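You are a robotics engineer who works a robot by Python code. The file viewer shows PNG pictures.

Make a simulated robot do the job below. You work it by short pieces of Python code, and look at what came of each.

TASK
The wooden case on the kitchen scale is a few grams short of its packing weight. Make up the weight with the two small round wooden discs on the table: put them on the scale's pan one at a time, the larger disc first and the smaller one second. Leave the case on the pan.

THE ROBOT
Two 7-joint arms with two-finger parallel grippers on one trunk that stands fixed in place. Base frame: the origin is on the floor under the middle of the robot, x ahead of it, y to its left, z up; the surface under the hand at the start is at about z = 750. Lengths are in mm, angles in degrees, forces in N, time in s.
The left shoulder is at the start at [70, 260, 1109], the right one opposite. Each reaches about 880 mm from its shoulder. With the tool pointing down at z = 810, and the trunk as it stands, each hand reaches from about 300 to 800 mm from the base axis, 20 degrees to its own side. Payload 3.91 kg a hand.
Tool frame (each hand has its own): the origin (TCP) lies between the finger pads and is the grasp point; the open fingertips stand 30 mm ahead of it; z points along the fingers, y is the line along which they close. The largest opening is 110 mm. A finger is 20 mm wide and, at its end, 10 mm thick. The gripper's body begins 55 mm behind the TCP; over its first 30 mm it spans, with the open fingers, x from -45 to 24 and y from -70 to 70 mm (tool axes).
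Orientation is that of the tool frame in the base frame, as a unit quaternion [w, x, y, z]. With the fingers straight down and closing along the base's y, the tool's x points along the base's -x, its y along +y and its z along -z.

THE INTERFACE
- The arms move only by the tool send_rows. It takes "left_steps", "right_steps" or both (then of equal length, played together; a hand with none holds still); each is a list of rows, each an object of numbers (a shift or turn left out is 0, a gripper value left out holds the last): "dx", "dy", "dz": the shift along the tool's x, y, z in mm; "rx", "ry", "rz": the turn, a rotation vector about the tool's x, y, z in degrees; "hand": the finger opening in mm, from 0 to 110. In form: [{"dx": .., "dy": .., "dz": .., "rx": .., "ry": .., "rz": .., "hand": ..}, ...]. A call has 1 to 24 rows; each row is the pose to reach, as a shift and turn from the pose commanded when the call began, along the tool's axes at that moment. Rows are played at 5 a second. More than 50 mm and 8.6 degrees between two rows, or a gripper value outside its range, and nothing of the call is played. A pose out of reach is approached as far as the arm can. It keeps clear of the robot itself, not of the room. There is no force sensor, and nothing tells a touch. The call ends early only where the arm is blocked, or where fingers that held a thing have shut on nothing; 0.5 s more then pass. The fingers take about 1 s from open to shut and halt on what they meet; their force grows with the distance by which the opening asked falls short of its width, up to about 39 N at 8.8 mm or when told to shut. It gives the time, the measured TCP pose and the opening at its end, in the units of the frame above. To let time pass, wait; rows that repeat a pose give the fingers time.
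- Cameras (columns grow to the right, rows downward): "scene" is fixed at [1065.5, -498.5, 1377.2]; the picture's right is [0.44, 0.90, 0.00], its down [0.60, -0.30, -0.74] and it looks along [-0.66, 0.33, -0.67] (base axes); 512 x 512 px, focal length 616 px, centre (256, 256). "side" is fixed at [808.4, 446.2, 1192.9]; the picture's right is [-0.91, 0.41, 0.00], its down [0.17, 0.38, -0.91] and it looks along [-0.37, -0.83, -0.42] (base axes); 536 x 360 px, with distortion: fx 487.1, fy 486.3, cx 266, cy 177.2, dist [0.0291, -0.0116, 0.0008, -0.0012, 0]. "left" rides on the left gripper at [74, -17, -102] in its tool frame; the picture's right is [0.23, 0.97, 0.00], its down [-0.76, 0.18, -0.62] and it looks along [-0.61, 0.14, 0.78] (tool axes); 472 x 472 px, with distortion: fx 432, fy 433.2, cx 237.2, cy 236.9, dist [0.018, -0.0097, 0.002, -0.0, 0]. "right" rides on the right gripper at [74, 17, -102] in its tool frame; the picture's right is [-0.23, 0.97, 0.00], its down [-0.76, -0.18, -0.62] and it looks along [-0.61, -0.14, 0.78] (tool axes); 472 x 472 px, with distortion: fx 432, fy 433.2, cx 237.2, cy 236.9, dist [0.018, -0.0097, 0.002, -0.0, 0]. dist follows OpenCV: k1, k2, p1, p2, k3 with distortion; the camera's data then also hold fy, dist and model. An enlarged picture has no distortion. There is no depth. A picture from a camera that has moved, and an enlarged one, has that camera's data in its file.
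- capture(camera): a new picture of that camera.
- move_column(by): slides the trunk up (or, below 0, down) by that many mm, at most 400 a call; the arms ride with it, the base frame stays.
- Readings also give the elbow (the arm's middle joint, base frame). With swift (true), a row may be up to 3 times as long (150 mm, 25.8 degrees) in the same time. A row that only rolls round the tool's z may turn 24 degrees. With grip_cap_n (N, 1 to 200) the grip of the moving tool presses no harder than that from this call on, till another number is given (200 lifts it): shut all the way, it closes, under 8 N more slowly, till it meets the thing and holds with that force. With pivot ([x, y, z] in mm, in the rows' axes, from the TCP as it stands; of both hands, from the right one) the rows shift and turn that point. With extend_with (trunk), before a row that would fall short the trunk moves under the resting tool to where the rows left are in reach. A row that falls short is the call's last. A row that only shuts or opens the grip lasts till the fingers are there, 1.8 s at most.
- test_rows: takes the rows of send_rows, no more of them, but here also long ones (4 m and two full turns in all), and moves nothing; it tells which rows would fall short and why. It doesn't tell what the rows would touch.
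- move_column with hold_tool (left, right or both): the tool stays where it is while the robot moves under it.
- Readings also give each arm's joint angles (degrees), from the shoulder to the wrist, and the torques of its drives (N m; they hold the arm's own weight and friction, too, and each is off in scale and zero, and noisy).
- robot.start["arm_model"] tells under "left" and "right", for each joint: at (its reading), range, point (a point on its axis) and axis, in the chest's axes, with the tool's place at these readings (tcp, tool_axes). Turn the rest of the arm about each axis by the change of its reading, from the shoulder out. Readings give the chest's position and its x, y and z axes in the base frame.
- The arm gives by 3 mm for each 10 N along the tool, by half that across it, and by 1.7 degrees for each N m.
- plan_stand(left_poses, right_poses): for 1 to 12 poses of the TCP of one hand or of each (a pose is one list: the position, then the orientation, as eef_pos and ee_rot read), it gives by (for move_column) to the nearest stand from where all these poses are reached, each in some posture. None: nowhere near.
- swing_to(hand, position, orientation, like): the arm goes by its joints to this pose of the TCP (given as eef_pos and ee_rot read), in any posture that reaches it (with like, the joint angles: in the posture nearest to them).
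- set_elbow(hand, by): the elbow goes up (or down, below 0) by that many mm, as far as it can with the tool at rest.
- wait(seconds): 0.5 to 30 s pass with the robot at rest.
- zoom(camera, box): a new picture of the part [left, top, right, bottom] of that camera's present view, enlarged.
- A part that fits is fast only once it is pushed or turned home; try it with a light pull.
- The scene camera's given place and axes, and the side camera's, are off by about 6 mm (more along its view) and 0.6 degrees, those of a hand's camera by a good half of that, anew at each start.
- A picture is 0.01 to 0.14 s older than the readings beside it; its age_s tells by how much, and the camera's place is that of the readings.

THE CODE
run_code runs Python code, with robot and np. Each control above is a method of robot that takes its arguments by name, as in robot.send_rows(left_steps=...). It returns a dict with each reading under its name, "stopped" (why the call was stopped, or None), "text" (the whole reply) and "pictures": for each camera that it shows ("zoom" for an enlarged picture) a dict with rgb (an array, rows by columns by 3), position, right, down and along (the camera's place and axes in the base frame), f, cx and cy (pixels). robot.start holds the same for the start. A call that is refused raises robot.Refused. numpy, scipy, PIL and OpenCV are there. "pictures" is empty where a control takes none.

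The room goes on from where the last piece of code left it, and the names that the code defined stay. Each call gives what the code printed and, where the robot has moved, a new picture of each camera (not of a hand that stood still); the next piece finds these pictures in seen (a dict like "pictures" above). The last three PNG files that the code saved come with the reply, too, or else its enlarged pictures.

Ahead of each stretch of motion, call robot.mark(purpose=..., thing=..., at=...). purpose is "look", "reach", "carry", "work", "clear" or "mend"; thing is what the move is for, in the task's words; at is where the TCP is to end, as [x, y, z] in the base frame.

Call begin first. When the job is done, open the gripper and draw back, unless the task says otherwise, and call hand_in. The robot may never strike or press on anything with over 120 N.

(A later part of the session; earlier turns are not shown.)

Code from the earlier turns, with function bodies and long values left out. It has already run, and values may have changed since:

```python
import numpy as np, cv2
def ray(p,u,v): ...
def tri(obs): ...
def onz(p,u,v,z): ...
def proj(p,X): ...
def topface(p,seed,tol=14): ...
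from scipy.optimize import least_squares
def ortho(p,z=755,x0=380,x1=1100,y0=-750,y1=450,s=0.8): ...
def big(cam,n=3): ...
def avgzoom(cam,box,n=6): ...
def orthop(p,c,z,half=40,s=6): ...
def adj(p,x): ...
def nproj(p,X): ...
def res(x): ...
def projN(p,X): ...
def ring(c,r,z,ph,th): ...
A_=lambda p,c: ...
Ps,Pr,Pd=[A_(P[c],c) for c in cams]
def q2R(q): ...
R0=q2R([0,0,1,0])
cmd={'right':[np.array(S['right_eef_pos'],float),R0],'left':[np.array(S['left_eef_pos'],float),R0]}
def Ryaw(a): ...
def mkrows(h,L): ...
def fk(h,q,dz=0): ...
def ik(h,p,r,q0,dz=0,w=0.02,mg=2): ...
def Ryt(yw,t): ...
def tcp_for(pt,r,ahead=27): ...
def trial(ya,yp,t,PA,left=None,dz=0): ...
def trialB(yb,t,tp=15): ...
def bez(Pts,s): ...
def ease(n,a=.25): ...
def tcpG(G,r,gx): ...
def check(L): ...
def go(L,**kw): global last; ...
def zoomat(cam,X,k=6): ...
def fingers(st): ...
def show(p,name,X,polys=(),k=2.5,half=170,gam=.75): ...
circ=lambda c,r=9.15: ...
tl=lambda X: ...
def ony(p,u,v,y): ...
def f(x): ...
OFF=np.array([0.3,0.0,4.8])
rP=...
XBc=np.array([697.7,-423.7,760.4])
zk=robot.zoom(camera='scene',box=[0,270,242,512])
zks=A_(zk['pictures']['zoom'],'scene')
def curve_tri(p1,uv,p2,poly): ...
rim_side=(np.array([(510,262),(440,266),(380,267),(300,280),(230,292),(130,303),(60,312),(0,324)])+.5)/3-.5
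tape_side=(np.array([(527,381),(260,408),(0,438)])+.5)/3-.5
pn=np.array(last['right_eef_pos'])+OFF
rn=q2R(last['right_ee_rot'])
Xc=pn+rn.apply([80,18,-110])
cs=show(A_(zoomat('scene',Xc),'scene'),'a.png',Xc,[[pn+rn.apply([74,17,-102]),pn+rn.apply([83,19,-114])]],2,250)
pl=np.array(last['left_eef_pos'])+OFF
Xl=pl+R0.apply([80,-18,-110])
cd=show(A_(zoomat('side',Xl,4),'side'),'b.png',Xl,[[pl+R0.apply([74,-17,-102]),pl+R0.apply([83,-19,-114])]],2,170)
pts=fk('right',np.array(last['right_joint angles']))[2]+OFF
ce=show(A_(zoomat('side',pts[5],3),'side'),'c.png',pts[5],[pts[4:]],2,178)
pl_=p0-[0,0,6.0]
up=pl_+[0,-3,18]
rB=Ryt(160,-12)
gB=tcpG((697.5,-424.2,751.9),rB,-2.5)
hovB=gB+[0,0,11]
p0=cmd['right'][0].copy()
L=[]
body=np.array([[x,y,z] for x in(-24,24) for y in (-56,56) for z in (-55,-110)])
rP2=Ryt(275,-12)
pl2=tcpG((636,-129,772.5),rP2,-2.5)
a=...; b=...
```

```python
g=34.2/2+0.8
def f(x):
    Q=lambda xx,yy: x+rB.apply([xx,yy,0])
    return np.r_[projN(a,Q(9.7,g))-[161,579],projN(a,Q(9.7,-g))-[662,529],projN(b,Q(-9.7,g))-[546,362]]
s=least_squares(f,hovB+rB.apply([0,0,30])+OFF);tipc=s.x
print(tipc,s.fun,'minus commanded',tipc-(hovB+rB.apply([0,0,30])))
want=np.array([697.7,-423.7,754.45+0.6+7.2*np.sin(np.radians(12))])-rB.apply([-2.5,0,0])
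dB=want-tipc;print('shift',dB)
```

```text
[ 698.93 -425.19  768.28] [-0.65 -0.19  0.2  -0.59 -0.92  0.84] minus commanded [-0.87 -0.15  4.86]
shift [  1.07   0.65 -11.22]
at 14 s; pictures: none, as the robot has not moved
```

```python
p0=cmd['right'][0].copy();pg=p0+[0.8,0.6,-11.2]
go([(p0+(pg-p0)*.45,rB,30),(p0+(pg-p0)*.85,rB,27),(pg,rB,27),(pg,rB,0)],grip_cap_n=13)
gapB=last['right_finger_gap']
if 16<gapB<23 and last['stopped'] is None:
    for yp in (250,260,270,280):
        rP2=Ryt(yp,-12)
        place=tcpG((632,-128,0),rP2,-2.5);place[2]=pg[2]+21.2
        hovP=place+[0,0,7]
        L=[]
        for s in ease(17):
            k=np.clip((s-.15)/.8,0,1)
            L.append((bez([pg,pg+[0,6,50],(pg+hovP)/2+[0,0,45],hovP+[0,0,45],hovP],s),Ryt(160+(yp-160)*k,-12),None))
        ok=check(L+[(place,rP2,None)])
        if ok: break
    for p,r,_ in L[:8]: print(p,'body y %.0f cam y %.0f z %.0f wrist y %.0f'%((p+r.apply(body))[:,1].min(),(p+r.apply([83,19,-114]))[1]-19,(p+r.apply([83,19,-114]))[2],(p+r.apply([0,0,-190]))[1]-52))
    print(yp,ok,ik('right',place,rP2,np.array([99,-20,139,51,68,27,-30.]),w=.005,mg=1))
    c=show(zoomat('right',XBc,2.2),'c.png',XBc,[],2,236,.6)
```

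```text
time: 15.9
left_eef_pos: [529.3, 7.9, 1019.1]
left_ee_rot: [0.0, 0.0, 1.0, 0.0]
left_finger_gap: 109.8
left_joint angles: [134.9, -7.3, -132.0, 87.1, -42.7, 46.6, -172.5]
left_joint torques: [18.81, 5.24, 4.51, -4.81, 0.22, 0.2, 0.13]
left_elbow: [350.2, 190.7, 1356.6]
right_eef_pos: [694.9, -423.4, 780.7]
right_ee_rot: [0.019, 0.98, -0.172, 0.103]
right_finger_gap: 19.2
right_joint angles: [89.4, -1.5, 110.5, 46.0, 63.6, 8.2, 61.4]
right_joint torques: [26.58, -0.14, -5.33, -0.01, -0.07, 0.22, 0.23]
right_elbow: [450.3, -279.8, 1094.6]
right joints allow a turn about the tool's z of: [140.0, -360.0]
trunk travel left (down, up): [-619.0, 321.0]
chest position: [0.1, 0.5, 1109.0]
chest axes: [[1.0, 0.0, -0.0002], [0.0, 1.0, -0.0002], [0.0002, 0.0002, 1.0]]
cmd [ 694.74 -422.3   781.56] err [ 0.16 -1.1  -0.86] [-0.1   0.02  0.08]
18 rows, max step [31.74  8.09] right hand would fall short: row 12, 14 (row 12: the arm would meet the robot's body; short by 8.0 mm and 3.0 degrees; another posture of the arm reaches the last pose; with extend_with the robot looks for a place from which the rows are in reach)
18 rows, max step [31.71  8.99] every row is in reach
18 rows, max step [31.69  9.88] every row is in reach
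18 rows, max step [31.68 10.78] every row is in reach
[ 694.7  -421.85  784.17] body y -479 cam y -478 z 913 wrist y -460
[ 694.27 -419.07  791.14] body y -476 cam y -476 z 920 wrist y -458
[ 692.72 -411.01  800.53] body y -468 cam y -468 z 929 wrist y -450
[ 689.6  -395.89  810.17] body y -453 cam y -449 z 939 wrist y -437
[ 685.13 -374.79  818.53] body y -432 cam y -418 z 947 wrist y -423
[ 679.69 -349.44  825.35] body y -410 cam y -382 z 954 wrist y -405
[ 673.56 -321.05  830.75] body y -388 cam y -342 z 960 wrist y -384
[ 667.01 -290.81  834.79] body y -362 cam y -300 z 964 wrist y -361
280 False (array([101.61, -21.99, 137.93,  62.27,  64.83,  21.4 , -50.5 ]), np.float64(7.75043348674421e-05))
at 16 s; pictures: scene, right, side, c.png
```

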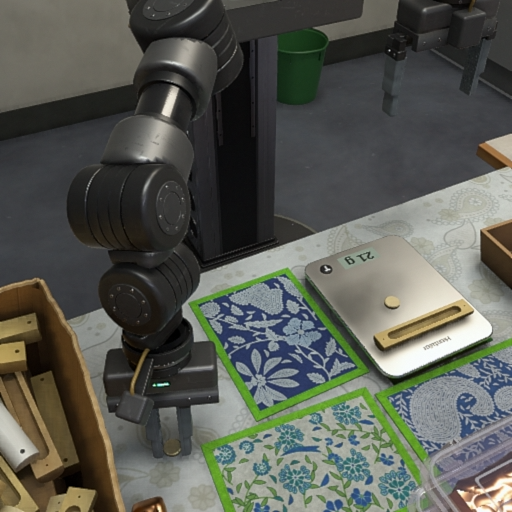

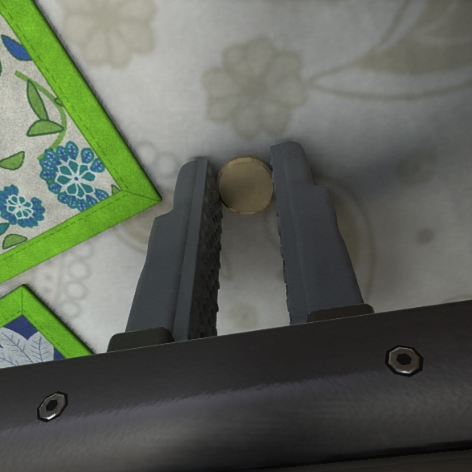

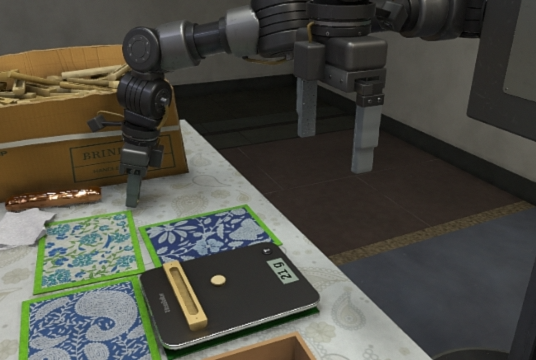

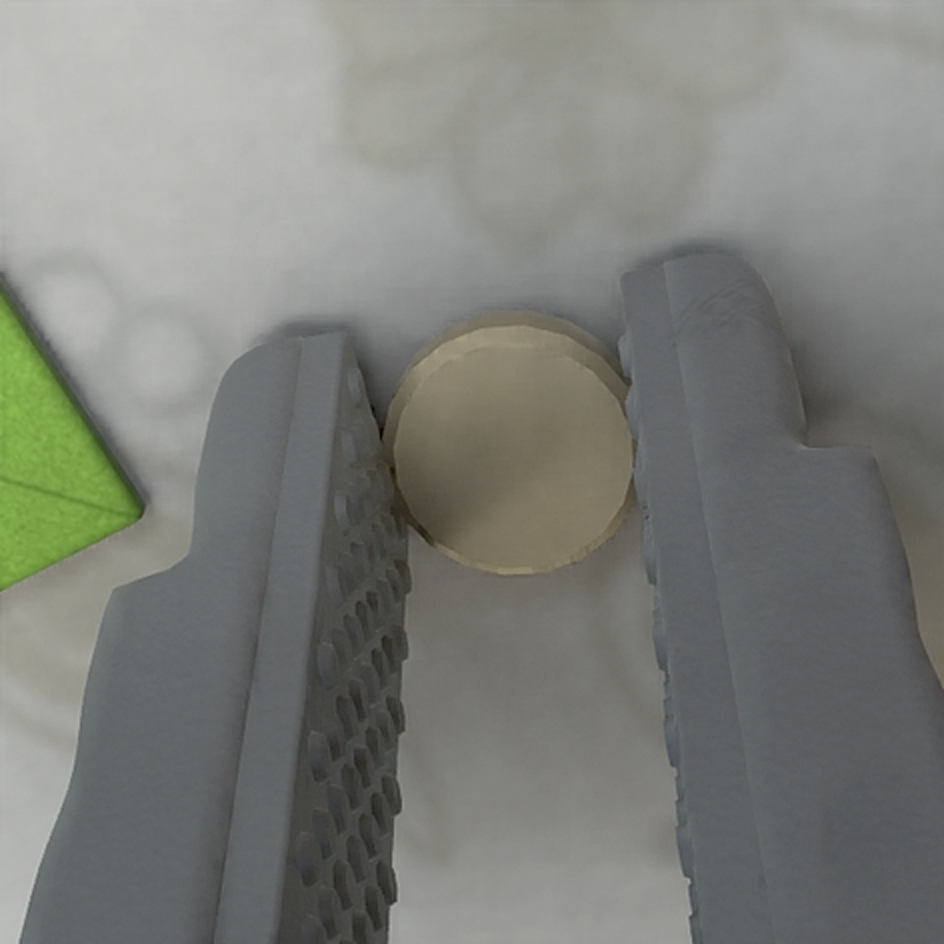

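```python
yp=264;rP2=Ryt(yp,-12)
place=tcpG((635,-128,0),rP2,-2.5);place[2]=pg[2]+21.2;hovP=place+[0,0,7]
L=[]
for s in ease(19):
    k=np.clip((s-.14)/.81,0,1)
    L.append((bez([pg,pg+[0,10,50],(pg+hovP)/2+[0,0,45],hovP+[0,0,45],hovP],s),Ryt(160+(yp-160)*k,-12),None))
if check(L+[(place,rP2,None)]):
    robot.mark(purpose='carry',thing='the smaller disc',at=[float(v) for v in place])
    go(L)
    XP=np.array([635,-124,786.])
    a=show(A_(zoomat('scene',XP),'scene'),'a.png',XP,[],2,230)
    b=show(A_(zoomat('side',XP),'side'),'b.png',XP,[],2.5,170)
    c=show(zoomat('right',XP,2.2),'c.png',XP,[],2,236,.6)
```

```text
20 rows, max step [28.06  8.26] every row is in reach
time: 19.9
left_eef_pos: [529.4, 7.7, 1019.1]
left_ee_rot: [0.0, 0.0, 1.0, 0.0]
left_finger_gap: 109.8
left_joint angles: [134.9, -7.3, -132.0, 87.1, -42.8, 46.6, -172.5]
left_joint torques: [18.16, 4.96, 4.15, -4.85, -0.01, 0.26, 0.14]
left_elbow: [347.7, 187.0, 1360.1]
right_eef_pos: [636.0, -131.1, 810.7]
right_ee_rot: [-0.069, 0.739, 0.665, 0.077]
right_finger_gap: 19.2
right_joint angles: [104.5, -23.6, 139.4, 68.1, 61.0, 18.4, -38.8]
right_joint torques: [25.34, 2.23, -5.02, -2.08, 0.47, -0.02, 0.18]
right_elbow: [420.3, -127.2, 1173.1]
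right joints allow a turn about the tool's z of: [210.0, -130.0]
trunk travel left (down, up): [-619.0, 321.0]
chest position: [0.2, 0.3, 1108.5]
chest axes: [[1.0, 0.0, -0.0003], [0.0, 1.0, 0.0001], [0.0003, -0.0001, 1.0]]
cmd [ 634.6  -131.77  809.76] err [1.4  0.67 0.94] [-0.13 -0.01 -0.04]
at 20 s; pictures: scene, right, side, a.png, b.png, c.png
```

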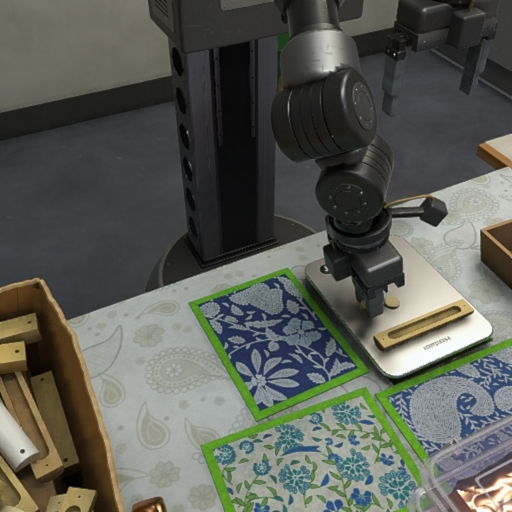

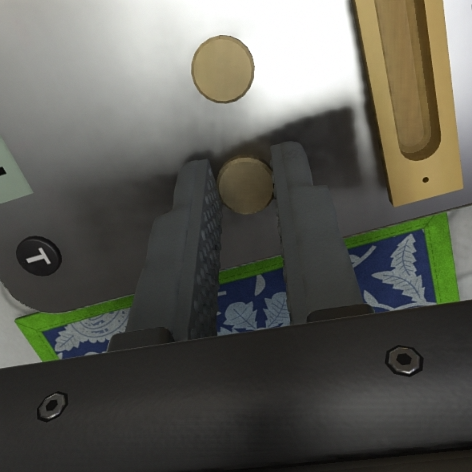

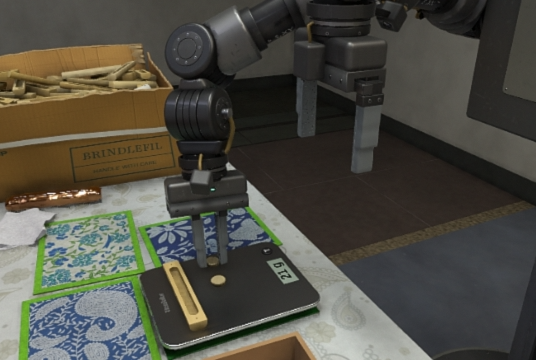

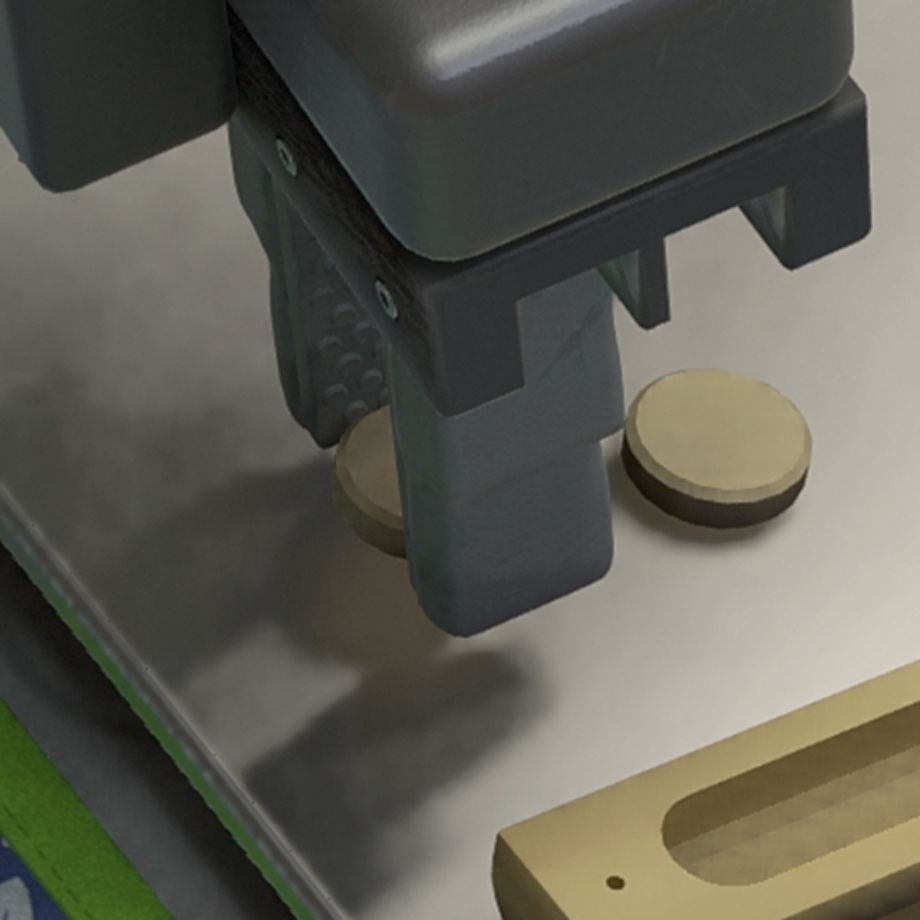

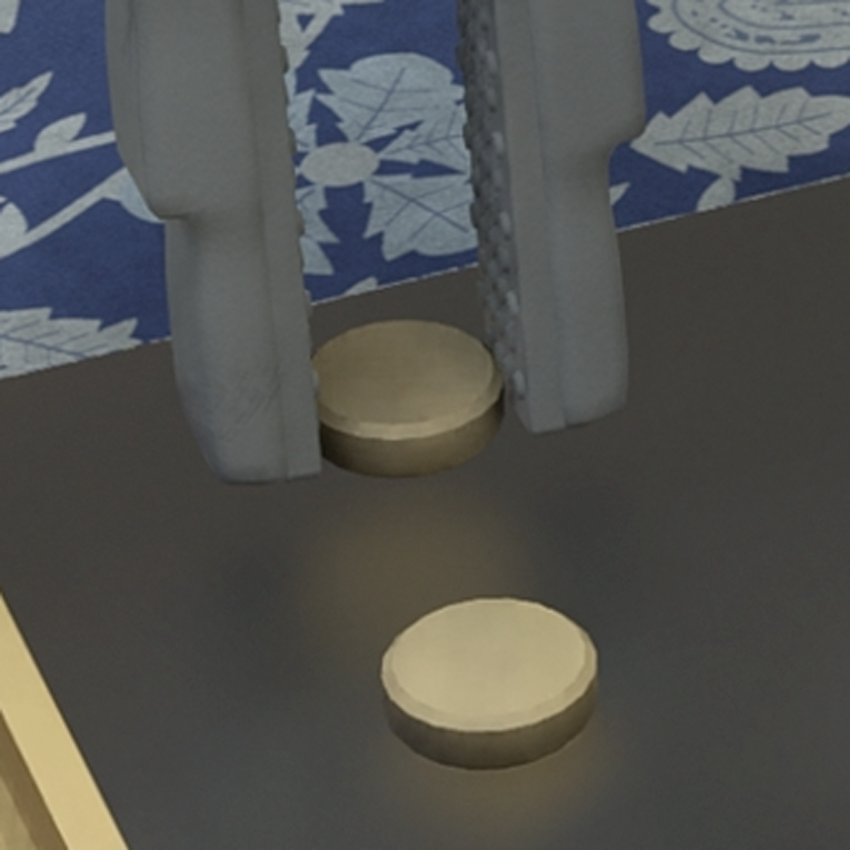

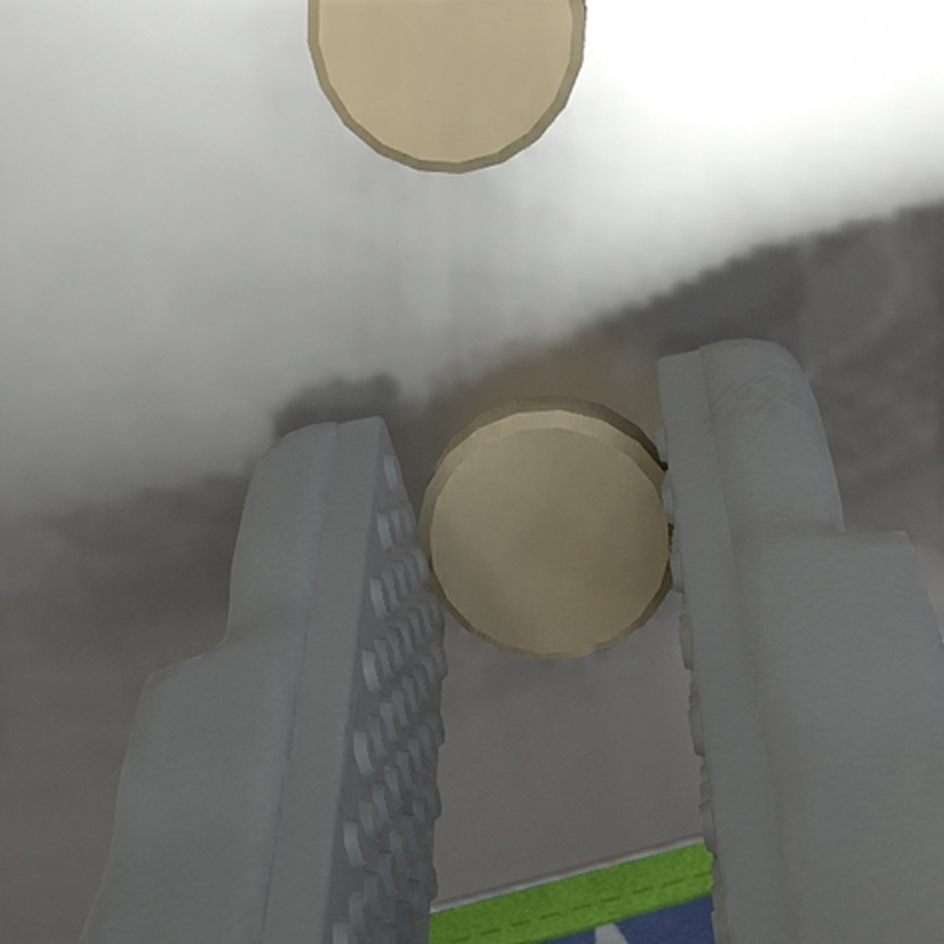

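```python
tA=tri([(a,718,429),(b,490,657)]);tB=tri([(a,431,467),(b,407,372)]);gap=tB[0][2]-tA[0][2];print(tA,tB,gap)
assert 5.5<gap<8.8
p0=cmd['right'][0].copy();pl_=p0-[0,0.5,gap-0.1]
end=pl_+[-25,-90,120]
Lout=[(pl_,rP2,34)]+[(bez([pl_,pl_+[0,-8,55],end-[-10,-40,30],end],s),rP2,34+26*np.clip((s-.2)/.6,0,1)) for s in ease(8)]
Ldn=[(p0+(pl_-p0)*.62,rP2,None),(pl_,rP2,None)]
if check(Ldn+Lout):
    go(Ldn)
    robot.mark(purpose='clear',thing='the smaller disc',at=[float(v) for v in end])
    go(Lout)
    fs=robot.zoom(camera='scene',box=[290,200,512,422])['pictures']['zoom']
    fd=robot.zoom(camera='side',box=[110,210,335,360])['pictures']['zoom']
```

```text
(array([639.58, -92.93, 780.93]), [0.1, 0.1]) (array([ 635.55, -129.14,  788.93]), [0.6, 0.6]) 8.008305635262559
11 rows, max step [24.  0.] every row is in reach
time: 20.7
left_eef_pos: [528.9, 7.8, 1019.3]
left_ee_rot: [0.0, 0.0, 1.0, 0.0]
left_finger_gap: 109.8
left_joint angles: [134.9, -7.3, -132.0, 87.1, -42.7, 46.6, -172.5]
left_joint torques: [18.45, 5.07, 5.05, -5.58, 0.09, 0.19, 0.1]
left_elbow: [347.7, 187.0, 1360.1]
right_eef_pos: [635.5, -132.2, 801.6]
right_ee_rot: [-0.068, 0.74, 0.665, 0.078]
right_finger_gap: 19.2
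right_joint angles: [103.4, -23.4, 139.3, 67.4, 60.6, 18.0, -38.7]
right_joint torques: [23.79, 2.09, -4.73, -1.71, 0.43, 0.14, 0.17]
right_elbow: [424.2, -127.4, 1167.0]
right joints allow a turn about the tool's z of: [210.0, -130.0]
trunk travel left (down, up): [-619.0, 321.0]
chest position: [-0.6, 0.8, 1108.0]
chest axes: [[1.0, 0.0, 0.0003], [0.0, 1.0, -0.0001], [-0.0003, 0.0001, 1.0]]
cmd [ 634.6  -132.27  801.86] err [ 0.9   0.07 -0.26] [-0.14 -0.16 -0.13]
time: 23.1
left_eef_pos: [529.3, 7.7, 1019.1]
left_ee_rot: [0.0, 0.0, 1.0, 0.0]
left_finger_gap: 109.8
left_joint angles: [134.9, -7.3, -132.0, 87.1, -42.7, 46.6, -172.5]
left_joint torques: [18.72, 4.5, 4.53, -5.02, 0.02, 0.25, 0.08]
left_elbow: [347.7, 187.0, 1360.1]
right_eef_pos: [609.9, -219.6, 922.2]
right_ee_rot: [-0.07, 0.739, 0.665, 0.079]
right_finger_gap: 60.1
right_joint angles: [117.0, -19.0, 132.7, 80.7, 71.3, 22.5, -49.2]
right_joint torques: [24.2, 1.97, -5.97, -2.37, 0.62, 0.2, 0.1]
right_elbow: [403.3, -160.3, 1258.4]
right joints allow a turn about the tool's z of: [220.0, -120.0]
trunk travel left (down, up): [-619.0, 321.0]
chest position: [0.7, -0.1, 1108.8]
chest axes: [[1.0, 0.0, -0.0002], [0.0, 1.0, 0.0], [0.0002, 0.0, 1.0]]
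cmd [ 609.6  -222.27  921.86] err [0.3  2.67 0.34] [ 0.11 -0.1  -0.04]
at 23 s; pictures: scene, right, side, 241_zoom.png, 242_zoom.png
```

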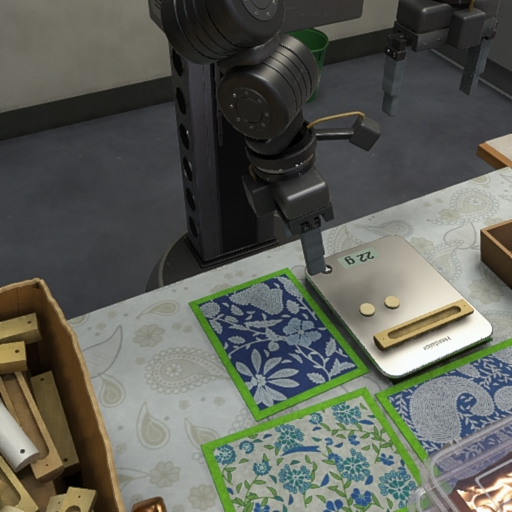

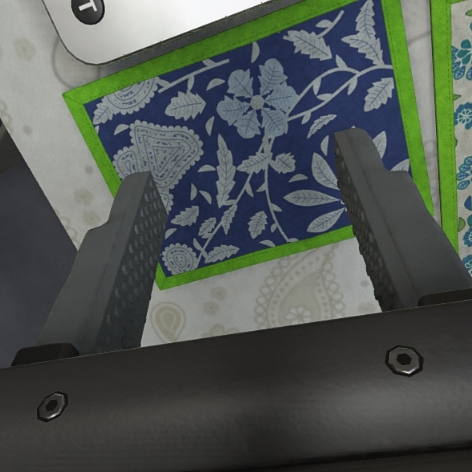

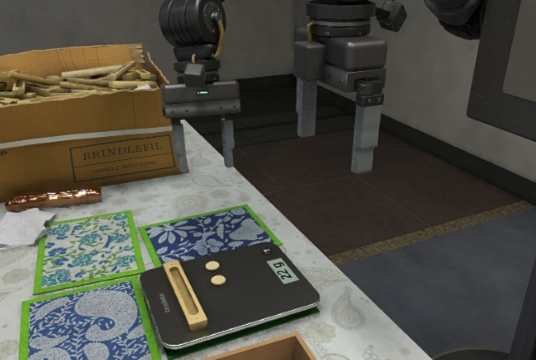

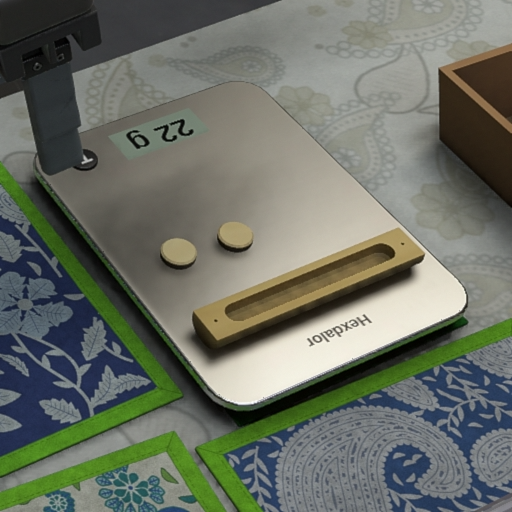

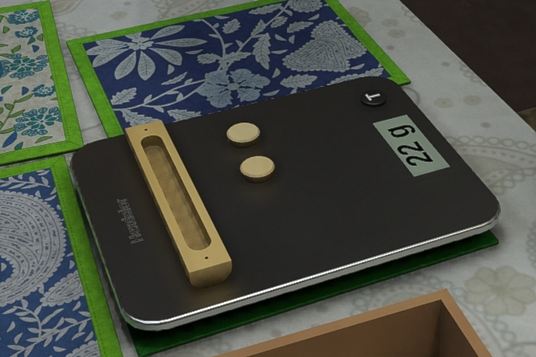

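Request:
hand_in()

```text
Handed in.
```

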